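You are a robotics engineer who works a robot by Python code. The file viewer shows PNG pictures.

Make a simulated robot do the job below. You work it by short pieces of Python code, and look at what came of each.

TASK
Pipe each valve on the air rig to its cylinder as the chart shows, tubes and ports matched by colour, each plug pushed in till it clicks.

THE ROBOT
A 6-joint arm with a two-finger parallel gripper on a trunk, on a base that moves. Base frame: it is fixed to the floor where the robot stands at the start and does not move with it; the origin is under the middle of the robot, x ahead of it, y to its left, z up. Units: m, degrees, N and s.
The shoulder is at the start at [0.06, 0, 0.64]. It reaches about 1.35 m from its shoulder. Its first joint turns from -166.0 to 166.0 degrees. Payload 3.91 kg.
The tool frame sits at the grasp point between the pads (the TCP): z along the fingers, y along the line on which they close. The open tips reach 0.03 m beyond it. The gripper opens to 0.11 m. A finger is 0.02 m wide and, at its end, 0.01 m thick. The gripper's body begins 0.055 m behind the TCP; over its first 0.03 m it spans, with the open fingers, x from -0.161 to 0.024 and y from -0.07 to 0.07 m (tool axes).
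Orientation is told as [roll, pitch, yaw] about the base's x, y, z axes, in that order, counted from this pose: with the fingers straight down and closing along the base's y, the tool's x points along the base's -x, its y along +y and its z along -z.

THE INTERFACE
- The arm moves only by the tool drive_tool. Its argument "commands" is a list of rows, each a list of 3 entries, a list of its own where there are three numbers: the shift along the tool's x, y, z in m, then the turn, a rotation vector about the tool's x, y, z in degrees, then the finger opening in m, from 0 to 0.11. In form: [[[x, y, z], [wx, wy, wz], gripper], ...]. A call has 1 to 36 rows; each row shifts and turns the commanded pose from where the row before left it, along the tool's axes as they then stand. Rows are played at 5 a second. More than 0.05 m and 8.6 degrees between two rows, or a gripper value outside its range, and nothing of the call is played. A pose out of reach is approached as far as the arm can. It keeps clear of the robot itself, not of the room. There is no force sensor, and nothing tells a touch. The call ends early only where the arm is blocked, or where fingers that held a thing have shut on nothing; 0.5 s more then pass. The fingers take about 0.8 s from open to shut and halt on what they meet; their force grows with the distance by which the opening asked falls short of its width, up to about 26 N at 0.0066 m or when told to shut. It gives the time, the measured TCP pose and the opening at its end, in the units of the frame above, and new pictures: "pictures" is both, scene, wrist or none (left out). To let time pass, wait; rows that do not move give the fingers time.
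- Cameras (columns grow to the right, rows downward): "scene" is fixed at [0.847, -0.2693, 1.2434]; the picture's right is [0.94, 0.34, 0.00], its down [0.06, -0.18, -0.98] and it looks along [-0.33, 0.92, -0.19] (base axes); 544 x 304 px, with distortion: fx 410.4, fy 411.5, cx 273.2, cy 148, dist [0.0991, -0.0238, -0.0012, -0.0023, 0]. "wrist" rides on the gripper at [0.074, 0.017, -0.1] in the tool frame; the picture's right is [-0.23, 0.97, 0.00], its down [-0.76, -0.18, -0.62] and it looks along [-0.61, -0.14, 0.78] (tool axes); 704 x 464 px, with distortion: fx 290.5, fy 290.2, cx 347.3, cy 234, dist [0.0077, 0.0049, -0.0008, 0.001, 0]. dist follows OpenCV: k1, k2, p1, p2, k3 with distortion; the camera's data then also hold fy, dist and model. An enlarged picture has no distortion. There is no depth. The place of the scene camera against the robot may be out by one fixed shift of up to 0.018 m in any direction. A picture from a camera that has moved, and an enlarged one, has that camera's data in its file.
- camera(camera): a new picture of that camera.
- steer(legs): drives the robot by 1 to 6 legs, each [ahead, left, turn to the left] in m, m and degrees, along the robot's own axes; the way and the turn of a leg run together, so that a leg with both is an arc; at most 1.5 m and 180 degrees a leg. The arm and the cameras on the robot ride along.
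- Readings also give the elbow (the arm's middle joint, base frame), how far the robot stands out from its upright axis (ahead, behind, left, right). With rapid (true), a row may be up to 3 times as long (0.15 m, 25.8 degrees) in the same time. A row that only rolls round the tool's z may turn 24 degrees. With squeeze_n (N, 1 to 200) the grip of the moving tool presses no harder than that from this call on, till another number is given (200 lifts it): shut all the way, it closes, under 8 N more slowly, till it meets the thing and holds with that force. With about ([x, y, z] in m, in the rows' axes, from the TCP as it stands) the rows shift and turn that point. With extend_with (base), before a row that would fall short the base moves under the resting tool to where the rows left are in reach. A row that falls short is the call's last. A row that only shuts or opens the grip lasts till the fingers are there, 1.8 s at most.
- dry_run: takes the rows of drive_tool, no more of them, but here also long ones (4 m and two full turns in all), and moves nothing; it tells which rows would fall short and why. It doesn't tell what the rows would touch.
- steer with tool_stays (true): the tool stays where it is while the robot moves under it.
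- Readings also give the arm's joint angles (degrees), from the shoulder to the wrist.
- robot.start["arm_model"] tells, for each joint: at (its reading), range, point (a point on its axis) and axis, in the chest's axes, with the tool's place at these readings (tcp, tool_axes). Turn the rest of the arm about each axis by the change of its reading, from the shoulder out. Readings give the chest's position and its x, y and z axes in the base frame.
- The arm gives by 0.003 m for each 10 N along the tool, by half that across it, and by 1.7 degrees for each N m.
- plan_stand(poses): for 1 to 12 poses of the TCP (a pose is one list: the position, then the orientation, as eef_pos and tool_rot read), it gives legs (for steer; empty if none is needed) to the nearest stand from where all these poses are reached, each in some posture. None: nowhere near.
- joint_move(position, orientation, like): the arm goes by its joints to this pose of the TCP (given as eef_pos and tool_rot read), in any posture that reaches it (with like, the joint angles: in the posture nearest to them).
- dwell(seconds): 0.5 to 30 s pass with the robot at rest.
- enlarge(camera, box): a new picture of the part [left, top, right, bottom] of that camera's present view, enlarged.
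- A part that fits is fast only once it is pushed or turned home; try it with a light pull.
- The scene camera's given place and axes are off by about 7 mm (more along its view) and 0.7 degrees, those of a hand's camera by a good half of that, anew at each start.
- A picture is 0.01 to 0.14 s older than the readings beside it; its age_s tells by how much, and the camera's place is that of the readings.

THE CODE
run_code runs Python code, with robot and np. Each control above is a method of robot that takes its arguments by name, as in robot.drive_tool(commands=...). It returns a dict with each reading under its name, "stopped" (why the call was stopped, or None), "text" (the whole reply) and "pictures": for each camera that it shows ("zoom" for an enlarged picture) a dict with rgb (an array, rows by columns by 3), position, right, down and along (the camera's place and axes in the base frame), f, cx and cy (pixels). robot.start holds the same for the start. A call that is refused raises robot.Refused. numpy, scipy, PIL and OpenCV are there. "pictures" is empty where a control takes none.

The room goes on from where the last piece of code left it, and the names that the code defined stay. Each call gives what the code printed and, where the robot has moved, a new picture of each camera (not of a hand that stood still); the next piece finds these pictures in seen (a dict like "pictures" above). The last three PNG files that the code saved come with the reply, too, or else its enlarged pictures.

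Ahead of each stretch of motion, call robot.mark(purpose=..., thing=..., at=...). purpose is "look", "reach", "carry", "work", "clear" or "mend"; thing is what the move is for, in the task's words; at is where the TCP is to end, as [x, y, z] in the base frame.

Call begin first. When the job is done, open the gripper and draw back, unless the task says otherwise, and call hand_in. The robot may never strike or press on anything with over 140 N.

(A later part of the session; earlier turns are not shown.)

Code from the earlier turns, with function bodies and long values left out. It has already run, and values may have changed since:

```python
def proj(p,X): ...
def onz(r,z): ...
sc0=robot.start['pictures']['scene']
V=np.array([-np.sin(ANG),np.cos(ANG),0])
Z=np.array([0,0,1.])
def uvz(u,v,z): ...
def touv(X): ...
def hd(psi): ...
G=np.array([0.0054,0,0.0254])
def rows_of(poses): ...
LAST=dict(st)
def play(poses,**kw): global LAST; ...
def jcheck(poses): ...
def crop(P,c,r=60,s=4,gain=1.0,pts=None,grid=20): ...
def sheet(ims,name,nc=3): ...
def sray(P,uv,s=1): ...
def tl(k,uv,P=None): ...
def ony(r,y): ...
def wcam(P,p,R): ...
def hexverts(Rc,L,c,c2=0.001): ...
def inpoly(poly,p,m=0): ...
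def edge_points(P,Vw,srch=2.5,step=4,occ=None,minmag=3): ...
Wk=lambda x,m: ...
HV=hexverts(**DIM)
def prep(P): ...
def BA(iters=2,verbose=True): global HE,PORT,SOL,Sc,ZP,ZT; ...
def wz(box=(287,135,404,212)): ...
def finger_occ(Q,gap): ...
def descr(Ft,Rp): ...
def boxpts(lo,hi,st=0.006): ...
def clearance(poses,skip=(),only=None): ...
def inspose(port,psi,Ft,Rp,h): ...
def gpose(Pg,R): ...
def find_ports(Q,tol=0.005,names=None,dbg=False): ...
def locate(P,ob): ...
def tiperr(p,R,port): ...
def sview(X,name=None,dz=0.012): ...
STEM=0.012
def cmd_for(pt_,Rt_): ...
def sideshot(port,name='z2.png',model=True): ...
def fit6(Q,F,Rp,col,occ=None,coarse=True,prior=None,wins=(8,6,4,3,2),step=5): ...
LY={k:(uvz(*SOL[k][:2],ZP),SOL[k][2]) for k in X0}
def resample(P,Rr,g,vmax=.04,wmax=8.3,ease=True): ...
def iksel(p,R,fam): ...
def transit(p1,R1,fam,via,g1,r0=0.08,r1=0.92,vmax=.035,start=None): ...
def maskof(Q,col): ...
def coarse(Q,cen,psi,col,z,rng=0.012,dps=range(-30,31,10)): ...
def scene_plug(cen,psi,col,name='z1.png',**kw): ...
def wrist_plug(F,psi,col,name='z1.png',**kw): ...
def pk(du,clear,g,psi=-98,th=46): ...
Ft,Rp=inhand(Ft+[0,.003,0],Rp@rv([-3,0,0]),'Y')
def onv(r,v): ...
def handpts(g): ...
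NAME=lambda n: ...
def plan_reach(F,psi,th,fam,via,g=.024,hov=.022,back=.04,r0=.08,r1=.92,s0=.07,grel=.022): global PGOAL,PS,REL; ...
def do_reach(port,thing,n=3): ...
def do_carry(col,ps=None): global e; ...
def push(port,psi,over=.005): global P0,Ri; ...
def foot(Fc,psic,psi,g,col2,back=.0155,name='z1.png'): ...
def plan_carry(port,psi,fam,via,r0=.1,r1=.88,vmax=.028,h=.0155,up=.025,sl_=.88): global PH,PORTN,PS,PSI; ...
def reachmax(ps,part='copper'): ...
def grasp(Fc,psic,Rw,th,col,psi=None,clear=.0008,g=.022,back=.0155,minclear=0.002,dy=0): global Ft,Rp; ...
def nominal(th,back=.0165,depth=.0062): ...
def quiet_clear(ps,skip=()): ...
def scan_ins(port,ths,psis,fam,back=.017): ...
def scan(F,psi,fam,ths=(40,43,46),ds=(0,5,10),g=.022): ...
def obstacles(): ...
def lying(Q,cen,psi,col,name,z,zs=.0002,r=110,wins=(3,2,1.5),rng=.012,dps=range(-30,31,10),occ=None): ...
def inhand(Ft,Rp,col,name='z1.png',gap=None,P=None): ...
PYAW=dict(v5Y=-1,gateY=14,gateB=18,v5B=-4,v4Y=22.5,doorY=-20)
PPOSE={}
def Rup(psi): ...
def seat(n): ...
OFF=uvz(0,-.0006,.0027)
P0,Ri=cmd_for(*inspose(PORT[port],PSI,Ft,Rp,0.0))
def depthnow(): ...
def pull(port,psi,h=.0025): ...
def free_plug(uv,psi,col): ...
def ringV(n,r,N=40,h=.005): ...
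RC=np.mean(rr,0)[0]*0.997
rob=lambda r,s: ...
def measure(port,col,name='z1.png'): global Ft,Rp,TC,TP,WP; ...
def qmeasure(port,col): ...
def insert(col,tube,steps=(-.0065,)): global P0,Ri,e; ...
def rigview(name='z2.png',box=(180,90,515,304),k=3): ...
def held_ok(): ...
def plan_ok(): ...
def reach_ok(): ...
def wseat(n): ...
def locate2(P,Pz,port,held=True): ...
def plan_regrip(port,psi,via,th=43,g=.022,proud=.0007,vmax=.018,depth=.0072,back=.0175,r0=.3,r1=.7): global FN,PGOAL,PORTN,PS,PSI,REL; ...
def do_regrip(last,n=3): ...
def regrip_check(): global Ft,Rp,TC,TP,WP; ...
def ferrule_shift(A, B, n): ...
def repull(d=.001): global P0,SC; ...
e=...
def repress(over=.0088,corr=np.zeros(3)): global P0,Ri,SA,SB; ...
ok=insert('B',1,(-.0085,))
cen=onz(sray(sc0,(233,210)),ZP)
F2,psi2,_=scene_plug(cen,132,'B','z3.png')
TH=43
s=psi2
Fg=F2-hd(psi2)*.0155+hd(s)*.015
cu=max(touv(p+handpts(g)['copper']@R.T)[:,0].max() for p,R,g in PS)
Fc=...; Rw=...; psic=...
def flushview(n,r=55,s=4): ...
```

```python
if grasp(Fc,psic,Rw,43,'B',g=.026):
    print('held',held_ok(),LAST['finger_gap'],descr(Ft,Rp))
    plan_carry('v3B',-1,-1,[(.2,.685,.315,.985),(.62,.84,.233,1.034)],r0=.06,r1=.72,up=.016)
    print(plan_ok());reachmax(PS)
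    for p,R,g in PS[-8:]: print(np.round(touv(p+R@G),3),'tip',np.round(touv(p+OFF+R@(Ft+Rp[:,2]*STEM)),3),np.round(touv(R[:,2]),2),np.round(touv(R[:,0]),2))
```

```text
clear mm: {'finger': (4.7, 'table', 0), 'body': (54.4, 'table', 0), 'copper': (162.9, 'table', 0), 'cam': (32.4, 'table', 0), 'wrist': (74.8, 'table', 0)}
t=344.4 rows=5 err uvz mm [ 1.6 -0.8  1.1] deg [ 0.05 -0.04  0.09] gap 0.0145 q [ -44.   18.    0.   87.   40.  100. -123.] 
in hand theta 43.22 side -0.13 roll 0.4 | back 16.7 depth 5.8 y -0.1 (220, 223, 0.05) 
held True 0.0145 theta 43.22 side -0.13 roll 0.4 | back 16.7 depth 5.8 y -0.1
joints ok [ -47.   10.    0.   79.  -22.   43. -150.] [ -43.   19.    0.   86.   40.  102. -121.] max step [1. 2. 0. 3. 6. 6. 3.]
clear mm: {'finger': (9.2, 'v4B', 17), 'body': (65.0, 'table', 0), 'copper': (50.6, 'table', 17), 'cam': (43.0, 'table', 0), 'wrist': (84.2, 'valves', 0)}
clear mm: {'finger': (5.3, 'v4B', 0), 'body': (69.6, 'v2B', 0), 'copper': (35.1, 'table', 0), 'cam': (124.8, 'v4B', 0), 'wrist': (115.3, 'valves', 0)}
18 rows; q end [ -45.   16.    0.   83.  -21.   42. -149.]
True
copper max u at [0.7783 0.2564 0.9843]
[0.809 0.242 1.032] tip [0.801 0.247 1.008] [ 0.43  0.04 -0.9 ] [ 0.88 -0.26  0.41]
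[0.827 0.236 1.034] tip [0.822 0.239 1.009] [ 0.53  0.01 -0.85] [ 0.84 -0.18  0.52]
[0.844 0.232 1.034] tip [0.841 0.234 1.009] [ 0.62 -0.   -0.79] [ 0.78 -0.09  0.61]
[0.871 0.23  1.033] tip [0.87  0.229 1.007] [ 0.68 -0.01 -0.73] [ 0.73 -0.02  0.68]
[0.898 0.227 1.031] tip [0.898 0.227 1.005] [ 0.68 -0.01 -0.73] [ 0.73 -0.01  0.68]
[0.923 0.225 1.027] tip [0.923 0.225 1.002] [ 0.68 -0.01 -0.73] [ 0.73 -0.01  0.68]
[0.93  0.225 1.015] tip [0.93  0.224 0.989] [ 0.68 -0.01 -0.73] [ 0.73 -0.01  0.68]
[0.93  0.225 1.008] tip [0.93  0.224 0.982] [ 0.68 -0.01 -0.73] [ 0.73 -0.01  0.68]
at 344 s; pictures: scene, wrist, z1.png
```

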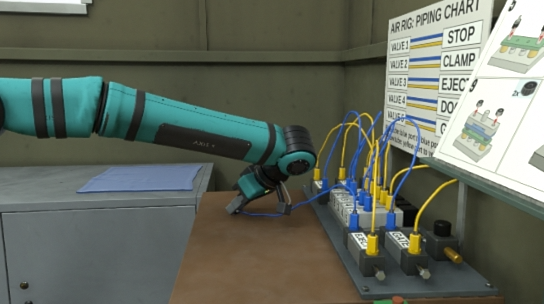

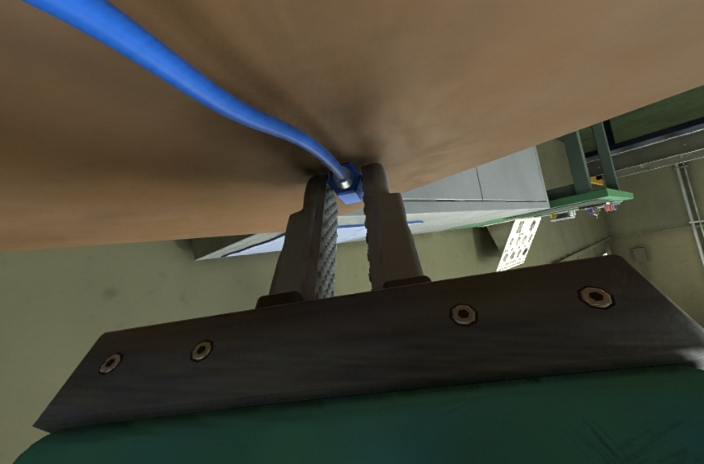

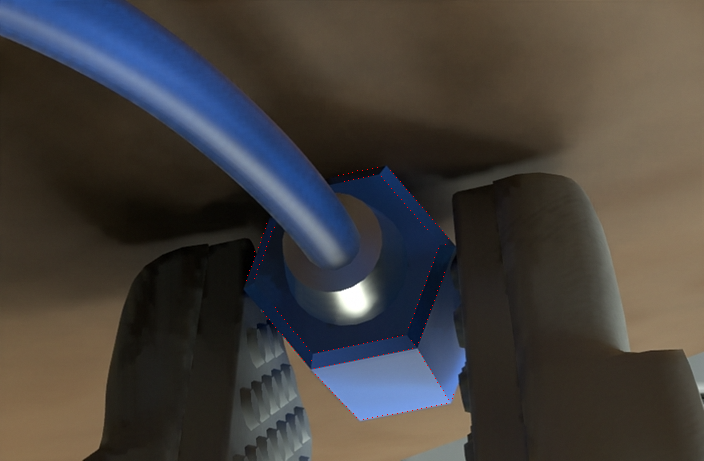

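```python
if plan_ok(): do_carry('B'); print(np.round(touv(e)*1e3,2),descr(Ft,Rp))
```

```text
t=348.7 rows=18 err uvz mm [ 0.1 -1.2  1.8] deg [ 0.05 -0.19 -0.27] gap 0.0145 q [ -45.   16.    0.   81.  -21.   43. -149.] 
in hand theta 43.65 side -0.11 roll 0.6 | back 16.8 depth 5.8 y -0.1 (206, 215, 0.09) 
inl [1057] of 1500 {'v5Y': (128, 0.44), 'gateB': (107, 0.26), 'v5B': (115, 0.86), 'v4Y': (67, 0.52), 'doorY': (61, 0.26), 'v4B': (94, 0.17), 'doorB': (62, 0.25), 'v1Y': (68, 0.24), 'stopY': (80, 0.14), 'stopB': (92, 0.16), 'v1B': (96, 0.35), 'clampY': (92, 0.12), 'v2Y': (84, 0.21), 'clampB': (76, 0.09), 'v2B': (49, 0.31), 'v3Y': (97, 0.15), 'ejectB': (132, 0.38)} rim 2 2.6 | vs cmd [ 0.6 -1.4  2.3]
tip-port mm [ 0.44 -0.75  3.13] tilt [-0.4   0.07]
[ 0.44 -0.75  3.13] theta 43.65 side -0.11 roll 0.6 | back 16.8 depth 5.8 y -0.1
at 349 s; pictures: scene, wrist, z1.png, z2.png, z3.png
```

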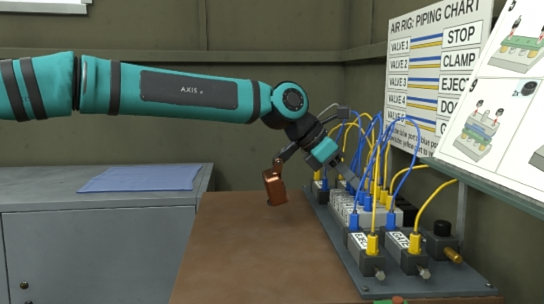

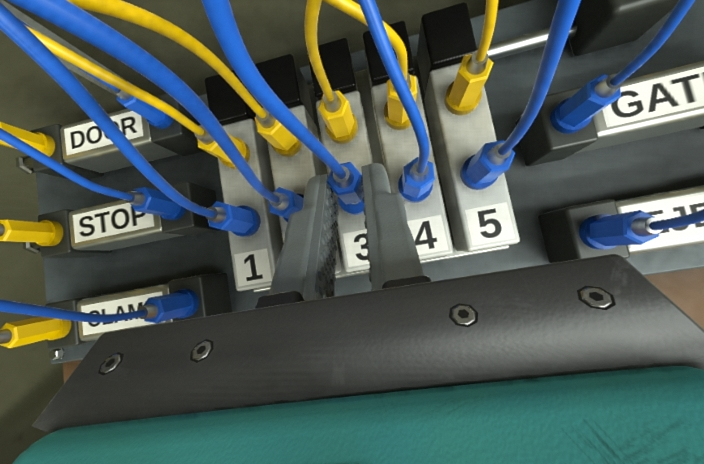

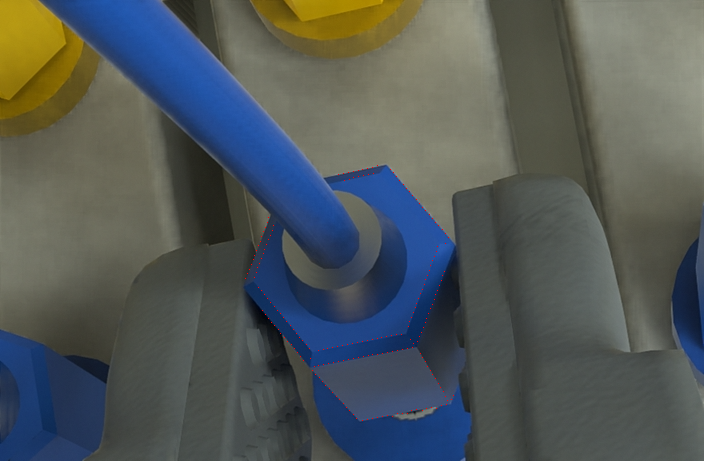

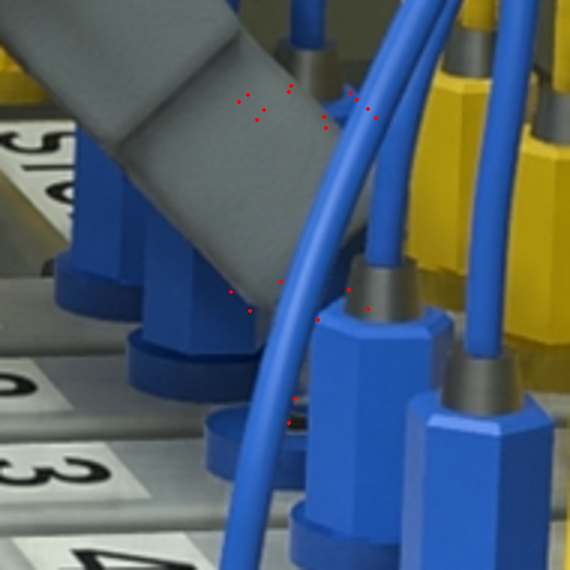

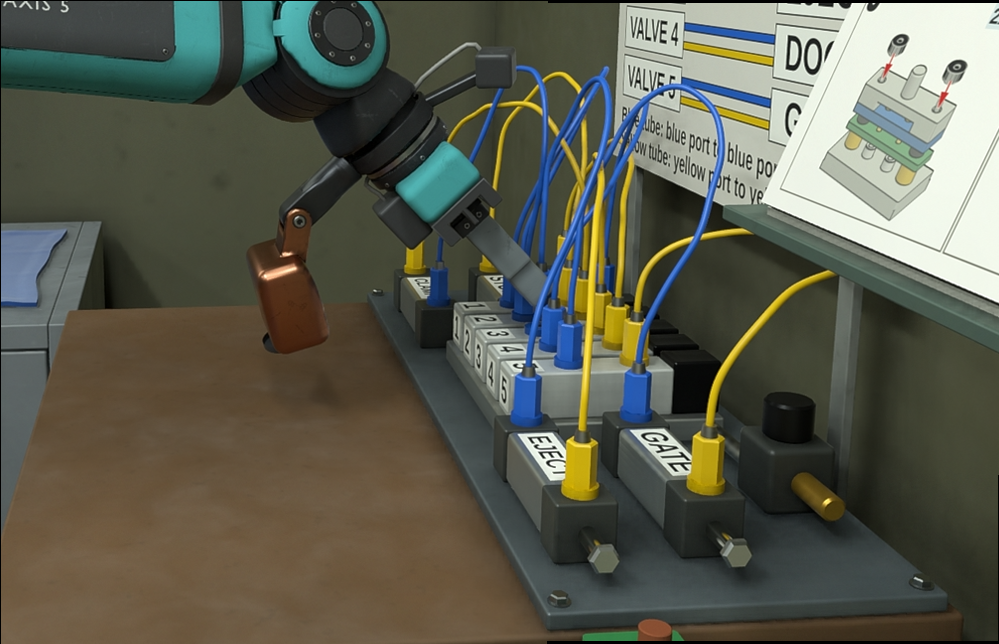

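```python
ok=insert('B',1,(-.0095,)); print(ok)
if ok:
    plan_regrip('v2B',-1,[(.911,.2248,1.012),(.899,.242,1.018),(.910,.2592,1.012)],th=43.5,proud=.0007,vmax=.018)
```

```text
t=350.0 rows=5 err uvz mm [-2.  -1.   9.4] deg [ 0.17 -0.89 -0.26] gap 0.0145 q [ -45.   16.    0.   84.  -23.   40. -147.] 
  cmd -9.5 tip [  0.19   0.04 -13.28] theta 43.60 side -0.15 roll 0.5 | back 16.7 depth 5.8 y -0.1
t=350.6 rows=1 err uvz mm [ 1.5 -0.3 -1.4] deg [-0.03  0.32 -0.27] gap 0.0145 q [ -45.   16.    0.   83.  -22.   42. -148.] 
in hand theta 43.68 side -0.12 roll 0.4 | back 16.6 depth 5.8 y -0.1 (214, 216, 0.06) 
inl [1070] of 1664 {'v5Y': (153, 0.42), 'gateB': (171, 0.19), 'v5B': (143, 0.86), 'v4Y': (86, 0.52), 'doorY': (28, 0.52), 'v4B': (115, 0.24), 'doorB': (77, 0.21), 'v1Y': (90, 0.29), 'stopY': (36, 0.16), 'stopB': (100, 0.24), 'v1B': (121, 0.35), 'clampY': (27, 0.82), 'v2Y': (85, 0.19), 'clampB': (90, 0.12), 'v2B': (76, 0.32), 'v3Y': (120, 0.12), 'ejectB': (146, 0.48)} rim 10 1.4 | vs cmd [ 1.5 -1.2 -1.4]
tip-port mm [  0.02  -0.01 -13.23] tilt [-0.34 -0.1 ]
seated and holds
True
joints ok [ -48.   13.    0.   81.  -23.   42. -148.] [ -45.   17.    0.   84.  -22.   44. -145.] max step [1. 1. 0. 1. 1. 1. 1.]
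7 rows
[0.924  0.2248 1.0017] finger:2(v3B)
[0.9113 0.2248 1.0118] finger:12(v3B)
[0.9009 0.2353 1.0171] finger:21(v3B)
[0.9017 0.2506 1.0166] finger:20(v2B)
[0.9125 0.2592 1.0104] finger:11(v2B)
[0.9256 0.2593 1.0006] finger:3(v2B)
[0.9319 0.2593 0.9955] finger:3(v2B)
at 351 s; pictures: scene, wrist, z1.png, z2.png
```

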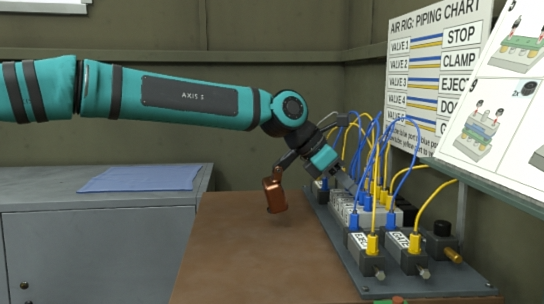

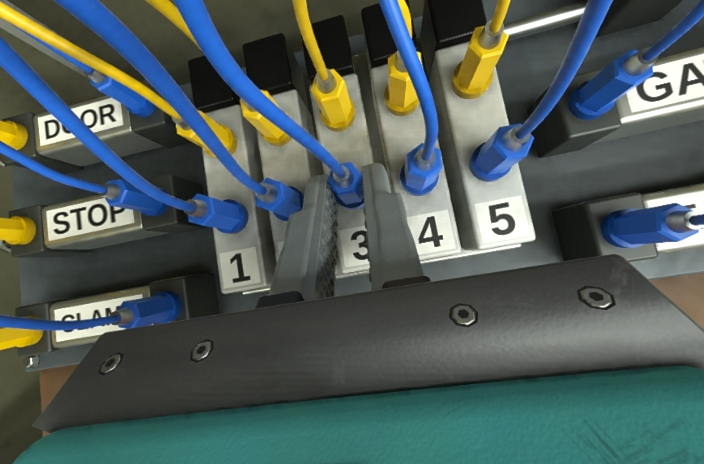

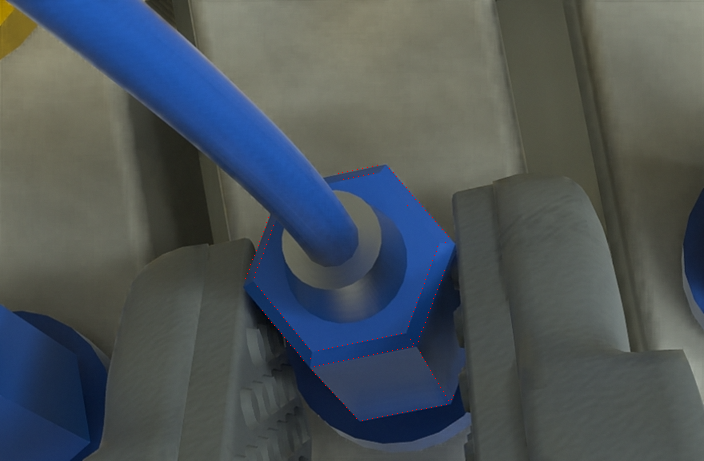

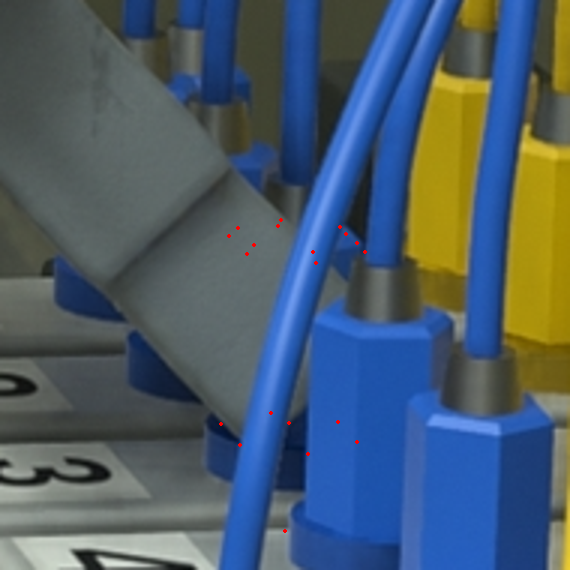

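```python
sheet([flushview(n,r=50,s=5) for n in ['v3B','v4B','v2B']],'z2.png',3)
for n in ['v1B','v5B']: flushview(n)
```

```text
v3B ferrule top mm [31.25 31.25]
v4B ferrule top mm [29.92 29.92]
v2B ferrule top mm [30.54 30.54]
v1B ferrule top mm [30.2 30.2]
v5B ferrule top mm [29.47 29.47]
at 351 s; pictures: z2.png
```

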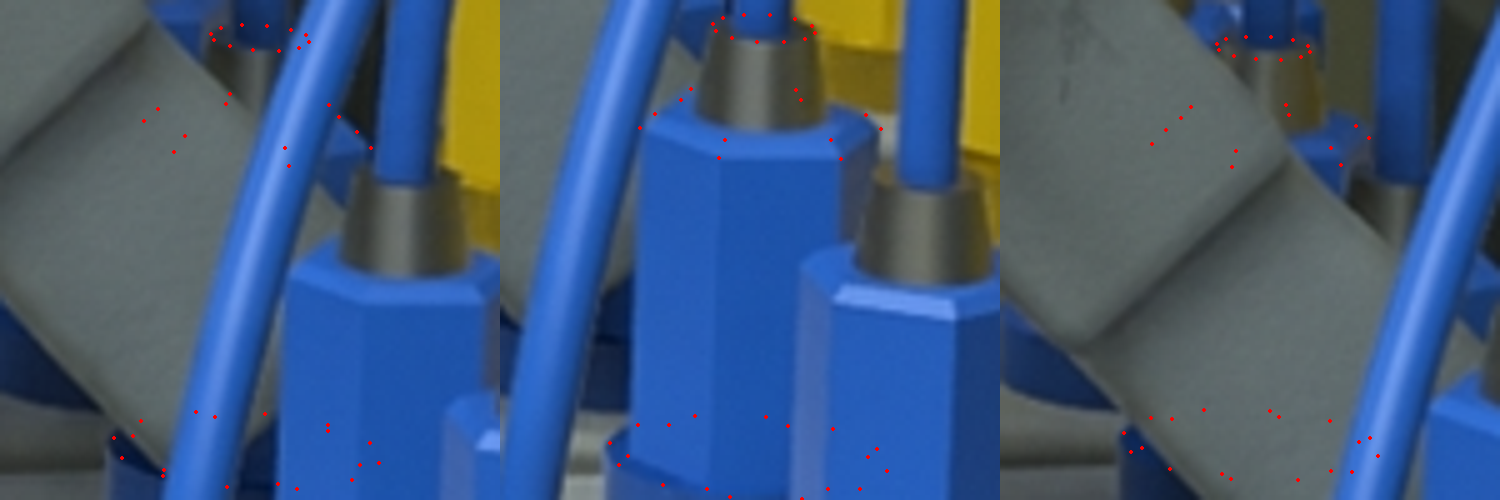

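```python
OFV=uvz(.0006,-.0011,.0026)
plan_regrip('v2B',-1,[(.911,.2248,1.012),(.899,.242,1.018),(.910,.2592,1.012)],th=43.5,proud=.0007,vmax=.018)
if jcheck(PS) and clearance([(a+OFV,b,c) for a,b,c in PS])>.0022:
    do_regrip('v3B',n=2);e=regrip_check();rigview('z3.png')
```

```text
joints ok [ -48.   13.    0.   81.  -23.   42. -148.] [ -45.   17.    0.   84.  -22.   44. -145.] max step [1. 1. 0. 1. 1. 1. 1.]
7 rows
[0.9242 0.2246 1.0011] finger:3(v3B)
[0.9116 0.2248 1.0116] finger:12(v3B)
[0.9011 0.235  1.0171] finger:20(v3B)
[0.9016 0.2504 1.0167] finger:20(v2B)
[0.9124 0.2592 1.0105] finger:11(v2B)
[0.9255 0.2593 1.0007] finger:3(v2B)
[0.9319 0.2593 0.9955] finger:3(v2B)
joints ok [ -48.   13.    0.   81.  -23.   42. -148.] [ -45.   17.    0.   84.  -22.   44. -145.] max step [1. 1. 0. 1. 1. 1. 1.]
clear mm: {'finger': (2.8, 'v3B', 0), 'body': (61.0, 'clampB', 6), 'copper': (34.5, 'table', 6), 'cam': (124.8, 'v3B', 6), 'wrist': (112.0, 'clampB', 6)}
t=351.9 rows=4 err uvz mm [-0.1  0.3  2.1] deg [-0.1  -0.08 -0.34] gap 0.0218 q [ -45.   14.    0.   84.  -22.   43. -148.] 
t=353.4 rows=5 err uvz mm [-0.1 -1.9  3.9] deg [ 0.21 -0.3  -0.19] gap 0.0218 q [ -47.   17.    0.   81.  -24.   43. -145.] 
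inl [1234] of 1744 {'v5Y': (130, 0.18), 'gateB': (64, 0.54), 'v5B': (171, 0.3), 'v4Y': (156, 0.37), 'doorY': (125, 0.3), 'v4B': (113, 0.28), 'doorB': (71, 0.19), 'v1Y': (123, 0.23), 'stopY': (87, 0.13), 'stopB': (105, 0.15), 'v1B': (44, 0.4), 'clampY': (99, 0.11), 'v2Y': (66, 0.19), 'clampB': (71, 0.11), 'v2B': (101, 0.43), 'v3Y': (102, 0.2), 'ejectB': (14, 1.93), 'v3B': (102, 0.28)} rim 0 0.0 | vs cmd [ 0.4 -1.5  3.5]
tip-port mm [ -0.04  -0.24 -11.45] tilt [0.18 0.26]
at 353 s; pictures: scene, wrist, z1.png, z2.png, z3.png
```

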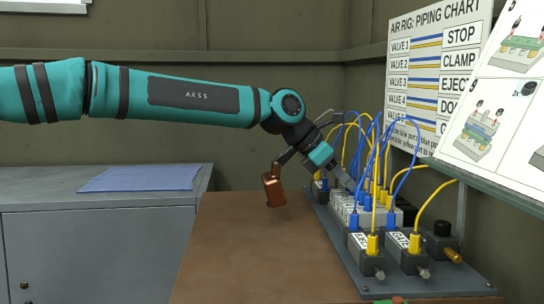

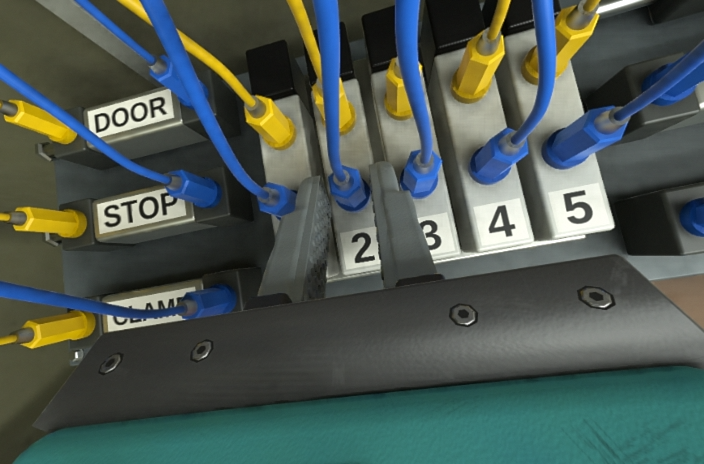

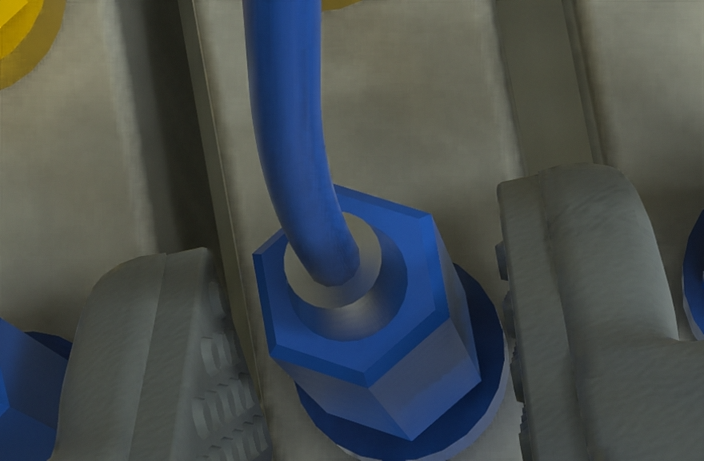

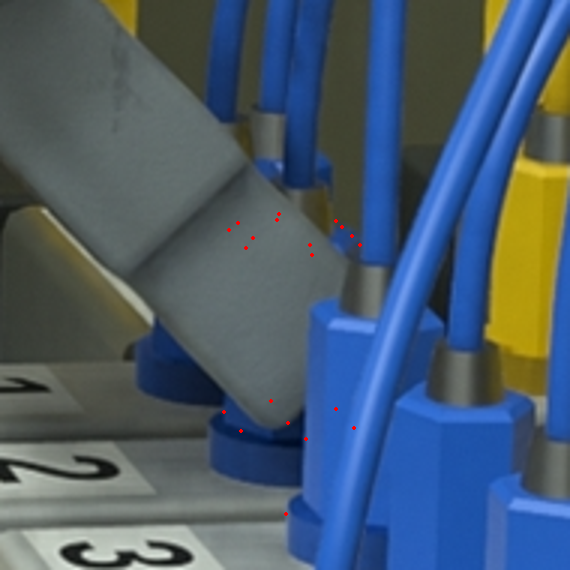

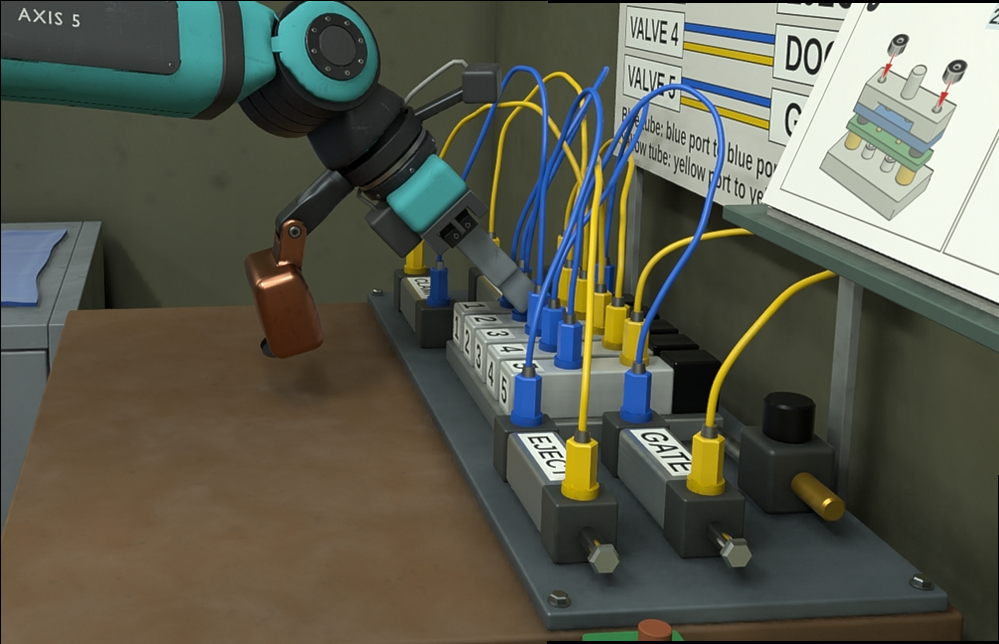

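```python
d=repress(.009,V*.0002)
if d<-.35: repull(.0008)
```

```text
t=354.5 rows=3 err uvz mm [-3.5 -1.2 11.2] deg [ 0.19 -1.   -0.19] gap 0.0129 q [ -47.   17.    0.   82.  -24.   42. -144.] 
ferrule top mm [30.26 29.85]
moved mm -0.41
t=355.2 rows=1 err uvz mm [-0.5 -0.9  0.8] deg [-0.  -0.2 -0.2] gap 0.0129 q [ -47.   17.    0.   81.  -24.   43. -145.] 
ferrule top mm [30.26 29.74]
at 355 s; pictures: scene, wrist, z1.png, z2.png
```

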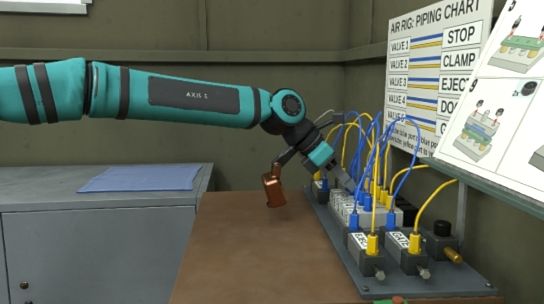

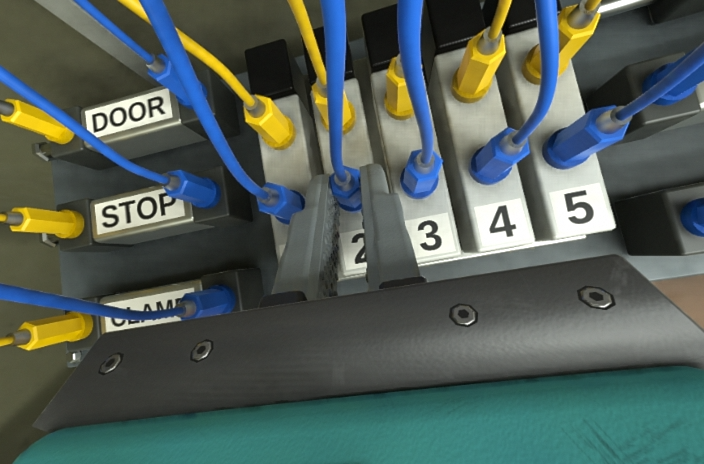

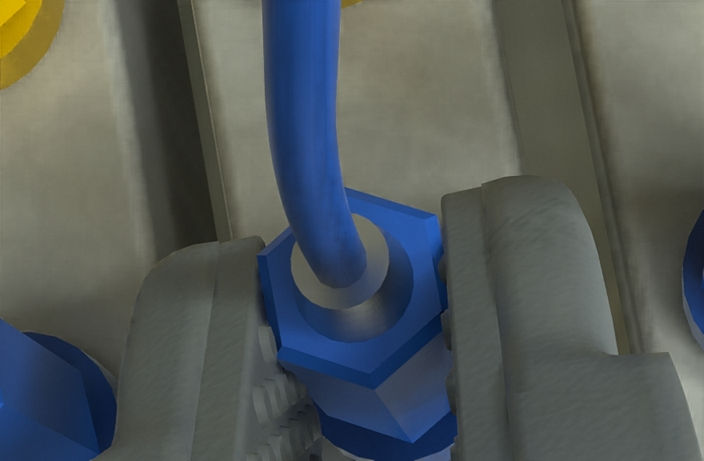

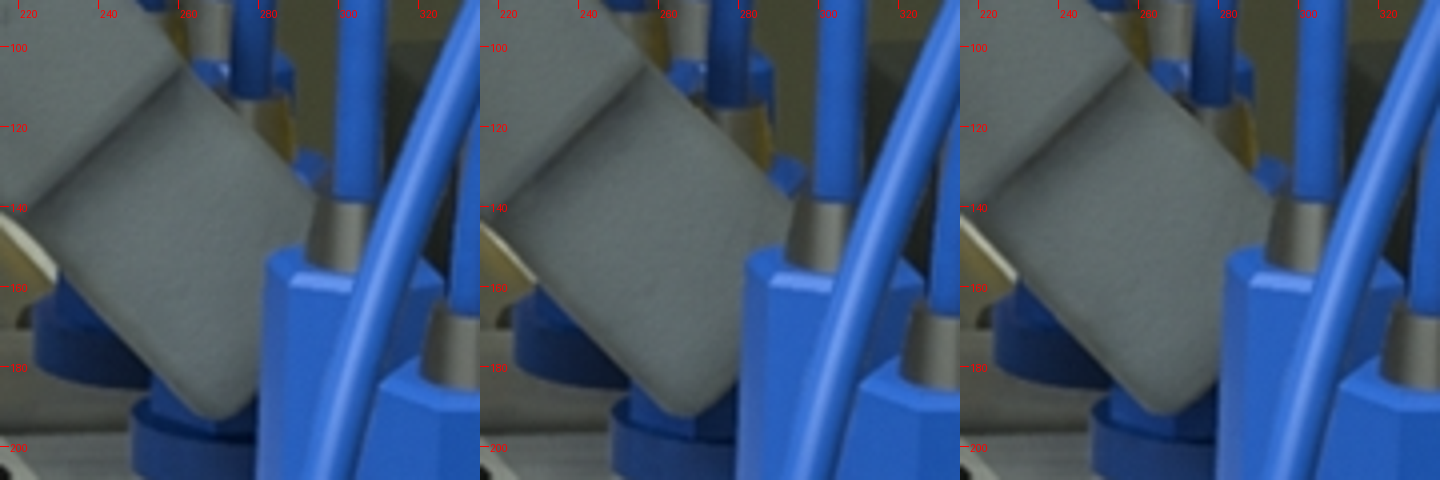

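```python
PPOSE.pop('v2B',None)
OFV=uvz(.0005,-.0012,.0031)
plan_regrip('v2Y',0,[(.932,.2593,1.012),(.944,.2591,1.023),(.960,.259,1.019)],th=43.5,proud=.0008,vmax=.016)
if jcheck(PS) and clearance([(a+OFV,b,c) for a,b,c in PS])>.0022:
    do_regrip('v2B',n=2);e=regrip_check();rigview('z3.png')
```

```text
joints ok [ -47.   17.    0.   75.  -23.   43. -150.] [ -46.   22.    0.   80.  -20.   46. -146.] max step [0. 1. 0. 2. 1. 2. 2.]
6 rows
[0.9318 0.2594 1.0032] finger:3(v2B)
[0.9353 0.2592 1.0182] finger:4(v2B)
[0.9498 0.2591 1.0223] finger:9(v2B)
[0.9643 0.259  1.0161] finger:10(v2Y)
[0.9734 0.2588 1.0032] finger:3(v2Y)
[0.9759 0.2588 0.9956] finger:3(v2Y)
joints ok [ -47.   17.    0.   75.  -23.   43. -150.] [ -46.   22.    0.   80.  -20.   46. -146.] max step [0. 1. 0. 2. 1. 2. 2.]
clear mm: {'finger': (2.9, 'v2Y', 4), 'body': (38.6, 'v3B', 5), 'copper': (34.6, 'table', 5), 'cam': (95.2, 'chart', 5), 'wrist': (85.6, 'v3B', 5)}
t=356.7 rows=4 err uvz mm [-1.3 -0.7  3.2] deg [ 0.07 -0.   -0.13] gap 0.0218 q [ -47.   17.    0.   78.  -22.   45. -147.] 
t=358.0 rows=4 err uvz mm [-0.9 -1.3  4.5] deg [ 0.   0.1 -0.2] gap 0.0218 q [ -46.   21.    0.   75.  -20.   44. -150.] 
inl [611] of 914 {'v5Y': (24, 0.93), 'gateB': (43, 0.22), 'v5B': (62, 0.46), 'v4Y': (112, 0.55), 'doorY': (84, 0.25), 'v4B': (106, 0.16), 'doorB': (73, 0.27), 'v1Y': (74, 0.27), 'stopY': (94, 0.1), 'stopB': (35, 0.61), 'v2Y': (98, 0.23), 'v3Y': (109, 0.19)} rim 0 0.0 | vs cmd [ 0.4 -1.3  3.8]
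tip-port mm [ -0.27  -0.16 -11.69] tilt [-0.19  0.06]
at 358 s; pictures: scene, wrist, z1.png, z2.png, z3.png
```

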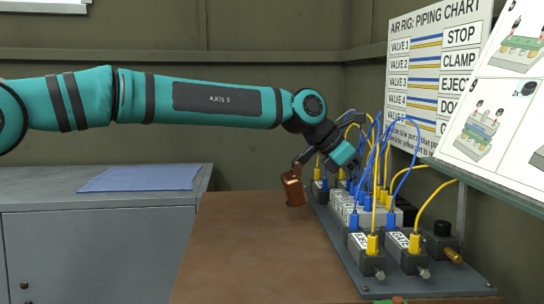

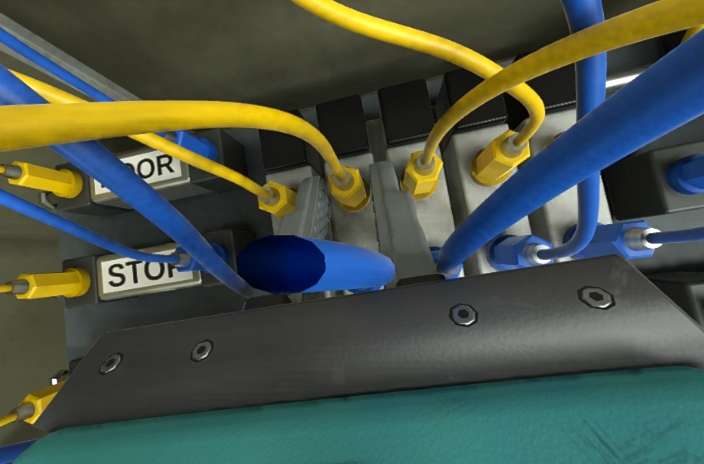

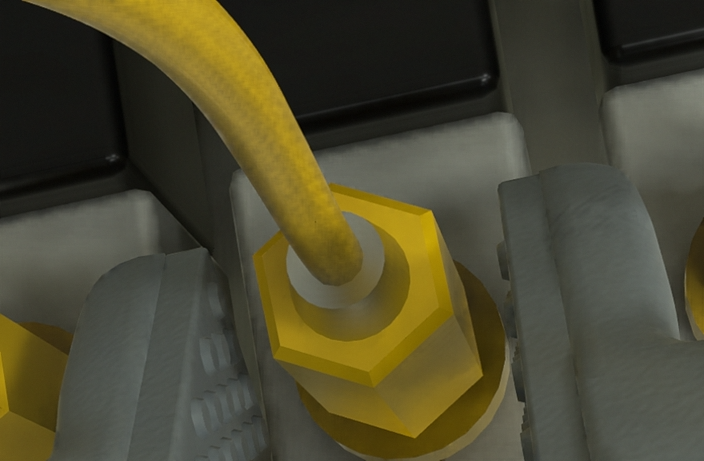

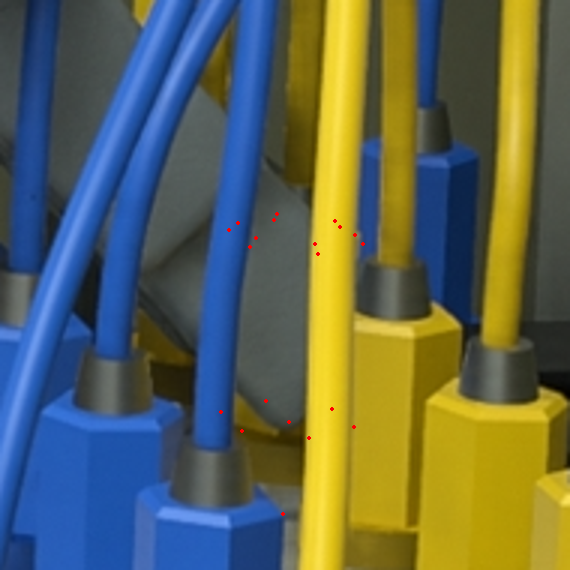

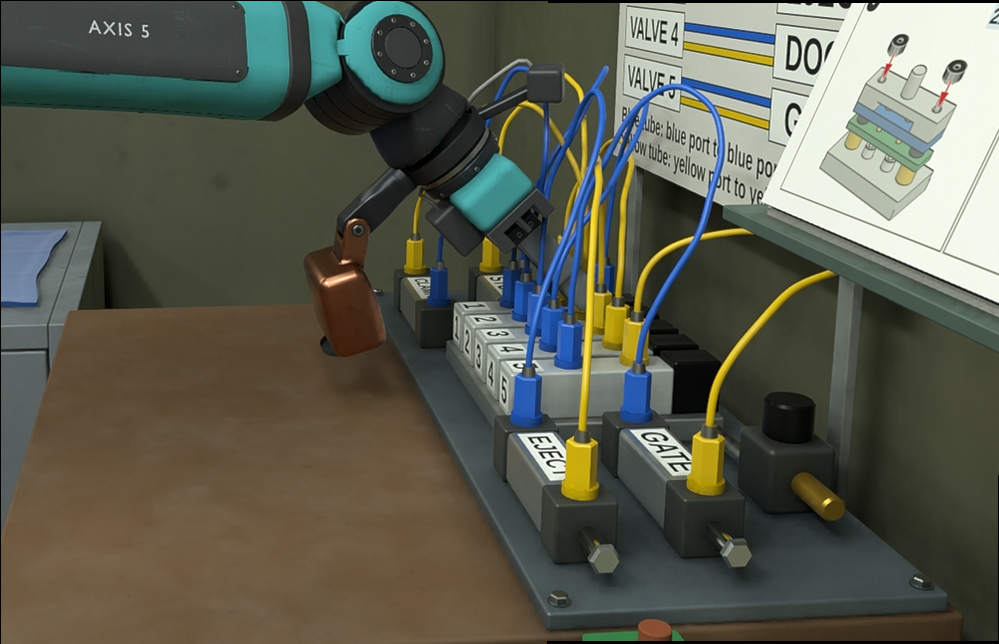

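```python
d=repress(.009,V*.0001)
if d<-.35: repull(.0008)
```

```text
t=359.2 rows=3 err uvz mm [-2.  -1.6 11.3] deg [-0.22 -0.9  -0.21] gap 0.0127 q [ -46.   21.    0.   76.  -22.   43. -149.] 
ferrule top mm [30.06 29.9 ]
moved mm -0.16
at 359 s; pictures: scene, wrist, z2.png, z1.png
```

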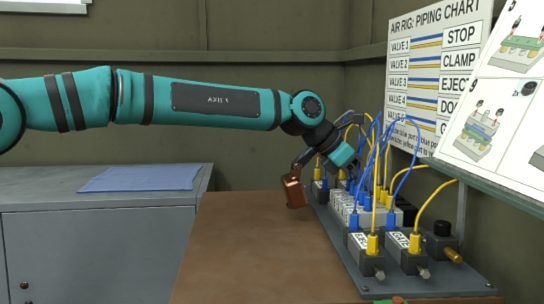

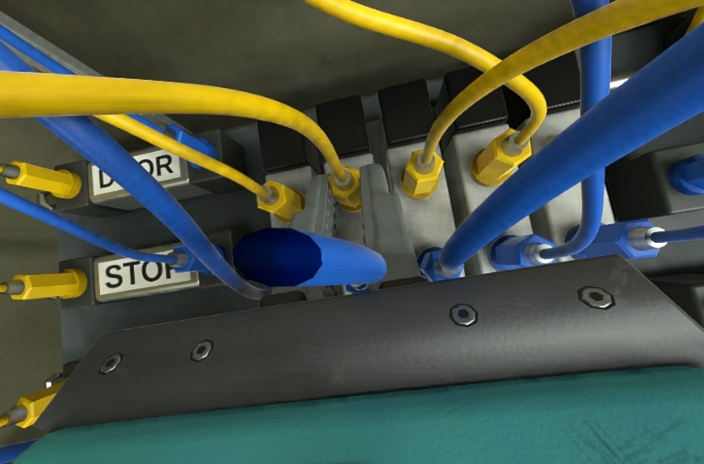

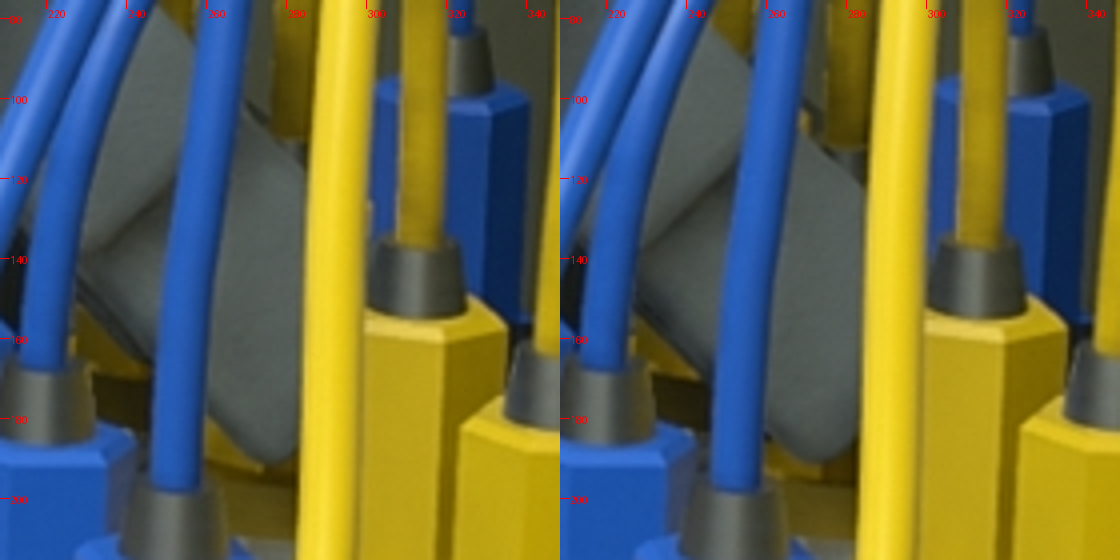

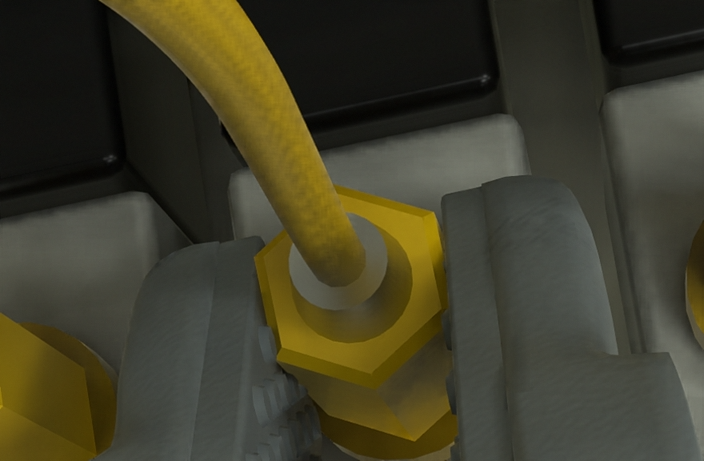

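```python
repull(.0008)
# plan the final retreat
g0=touv(P0+Ri@G);print(g0)
REL=[(P0,Ri,.022),(P0,Ri,.022)]
pf=uvz(.74,.255,1.075)-Ri@G
PS=transit(pf,Ri,-1,[(.13,.951,.2603,1.018),(.3,.905,.2605,1.028)],.022,start=REL[-1],r0=.4,r1=.9,vmax=.032)
PS=[(p,R,.022 if touv(p+R@G)[0]>.86 else .06) for p,R,g in PS]
jcheck(PS)
for a,b,c in PS: print(np.round(touv(a+OFV+b@G),4),c,quiet_clear([(a+OFV,b,c)]))
print(robot.dry_run(commands=rows_of(PS))['text'])
```

```text
t=359.8 rows=1 err uvz mm [ 1.  -1.5  0.7] deg [-0.22 -0.3  -0.21] gap 0.0127 q [ -46.   21.    0.   75.  -21.   44. -149.] 
ferrule top mm [30.06 29.49]
[0.9754 0.2601 0.9917]
joints ok [ -53.   -0.    0.   75.  -26.   44. -150.] [ -46.   21.    0.   95.  -20.   49. -141.] max step [1. 3. 0. 4. 1. 1. 1.]
[0.9671 0.259  1.0081] 0.022 finger:4(v2Y)
[0.9406 0.2592 1.0245] 0.022 finger:7(v2B)
[0.9092 0.2593 1.0303] 0.022 
[0.8782 0.2592 1.0378] 0.022 
[0.8473 0.2587 1.0458] 0.06 
[0.8165 0.2578 1.0542] 0.06 
[0.7859 0.2565 1.0632] 0.06 
[0.7556 0.2548 1.0729] 0.06 
[0.7405 0.2538 1.0781] 0.06 
every row is in reach
at 360 s; pictures: scene, wrist, z2.png
```

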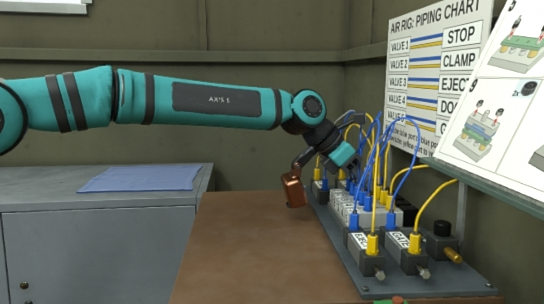

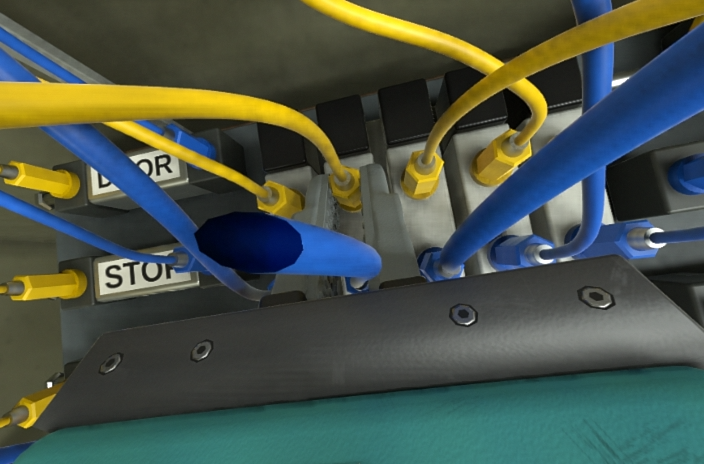

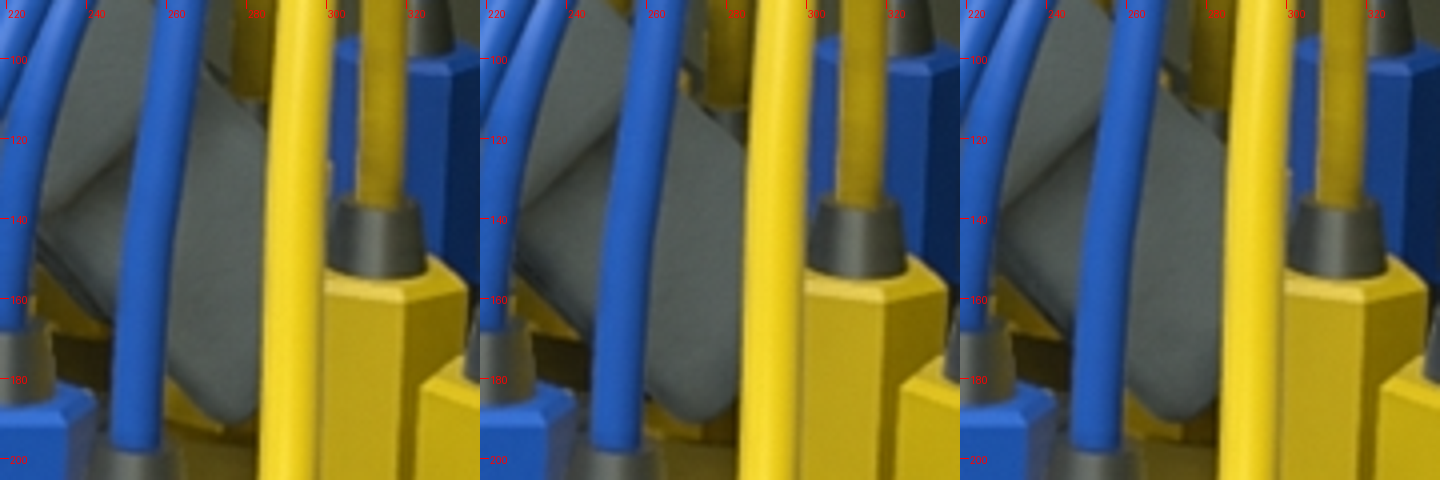

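```python
PS=[(p,R,g if g<.03 else .08) for p,R,g in PS]
robot.mark(purpose='clear',thing='air rig, all tubes plugged',at=PS[-1][0].tolist());play(REL+PS)
rigview('z3.png')
names=['v1B','v2B','v3B','v4B','v5B','v1Y','v2Y','v3Y','v4Y','v5Y','clampB','stopB','doorB','ejectB','gateB','clampY','stopY','doorY','ejectY','gateY']
ims=[seat(n).resize((280,280)) for n in names];sheet(ims,'z2.png',5)
```

```text
t=362.5 rows=11 err uvz mm [-1.2 -0.7  1.8] deg [ 0.22 -0.1  -0.19] gap 0.0799 q [ -53.   -1.    0.   94.  -26.   49. -141.] 
v1B seat mm [ 0.06 -0.02 -0.27] (46, 65, 0.18)
v2B seat mm [ 0.05 -0.02 -0.36] (54, 71, 0.18)
v3B seat mm [-0.03  0.01  0.04] (65, 75, 0.11)
v4B seat mm [ 0.   -0.   -0.33] (57, 77, 0.07)
v5B seat mm [ 0.07 -0.02 -0.48] (103, 103, 0.15)
v1Y seat mm [-0.02  0.01 -0.4 ] (42, 56, 0.14)
v2Y seat mm [ 0.   -0.   -0.42] (40, 58, 0.17)
v3Y seat mm [ 0.01 -0.   -0.41] (39, 56, 0.13)
v4Y seat mm [ 0.04 -0.01 -0.37] (64, 81, 0.16)
v5Y seat mm [ 0.09 -0.04 -0.42] (84, 93, 0.15)
clampB seat mm [ 0.02 -0.   -0.36] (42, 46, 0.09)
stopB seat mm [-0.   0.   3.5] (17, 36, 0.51)
doorB seat mm [ 0.02 -0.01 -0.42] (45, 69, 0.27)
ejectB seat mm [ 0.04 -0.01 -0.38] (122, 124, 0.14)
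gateB seat mm [-0.02  0.01 -0.38] (104, 107, 0.19)
clampY seat mm [ 0.03 -0.01 -1.01] (64, 65, 0.08)
stopY seat mm [ 0.01 -0.   -1.14] (36, 37, 0.07)
doorY seat mm [ 0.01 -0.    3.41] (17, 33, 0.39)
ejectY seat mm [ 0.01 -0.   -0.33] (143, 145, 0.09)
gateY seat mm [ 0.06 -0.02 -0.34] (150, 150, 0.1)
at 363 s; pictures: scene, wrist, z3.png, z2.png
```

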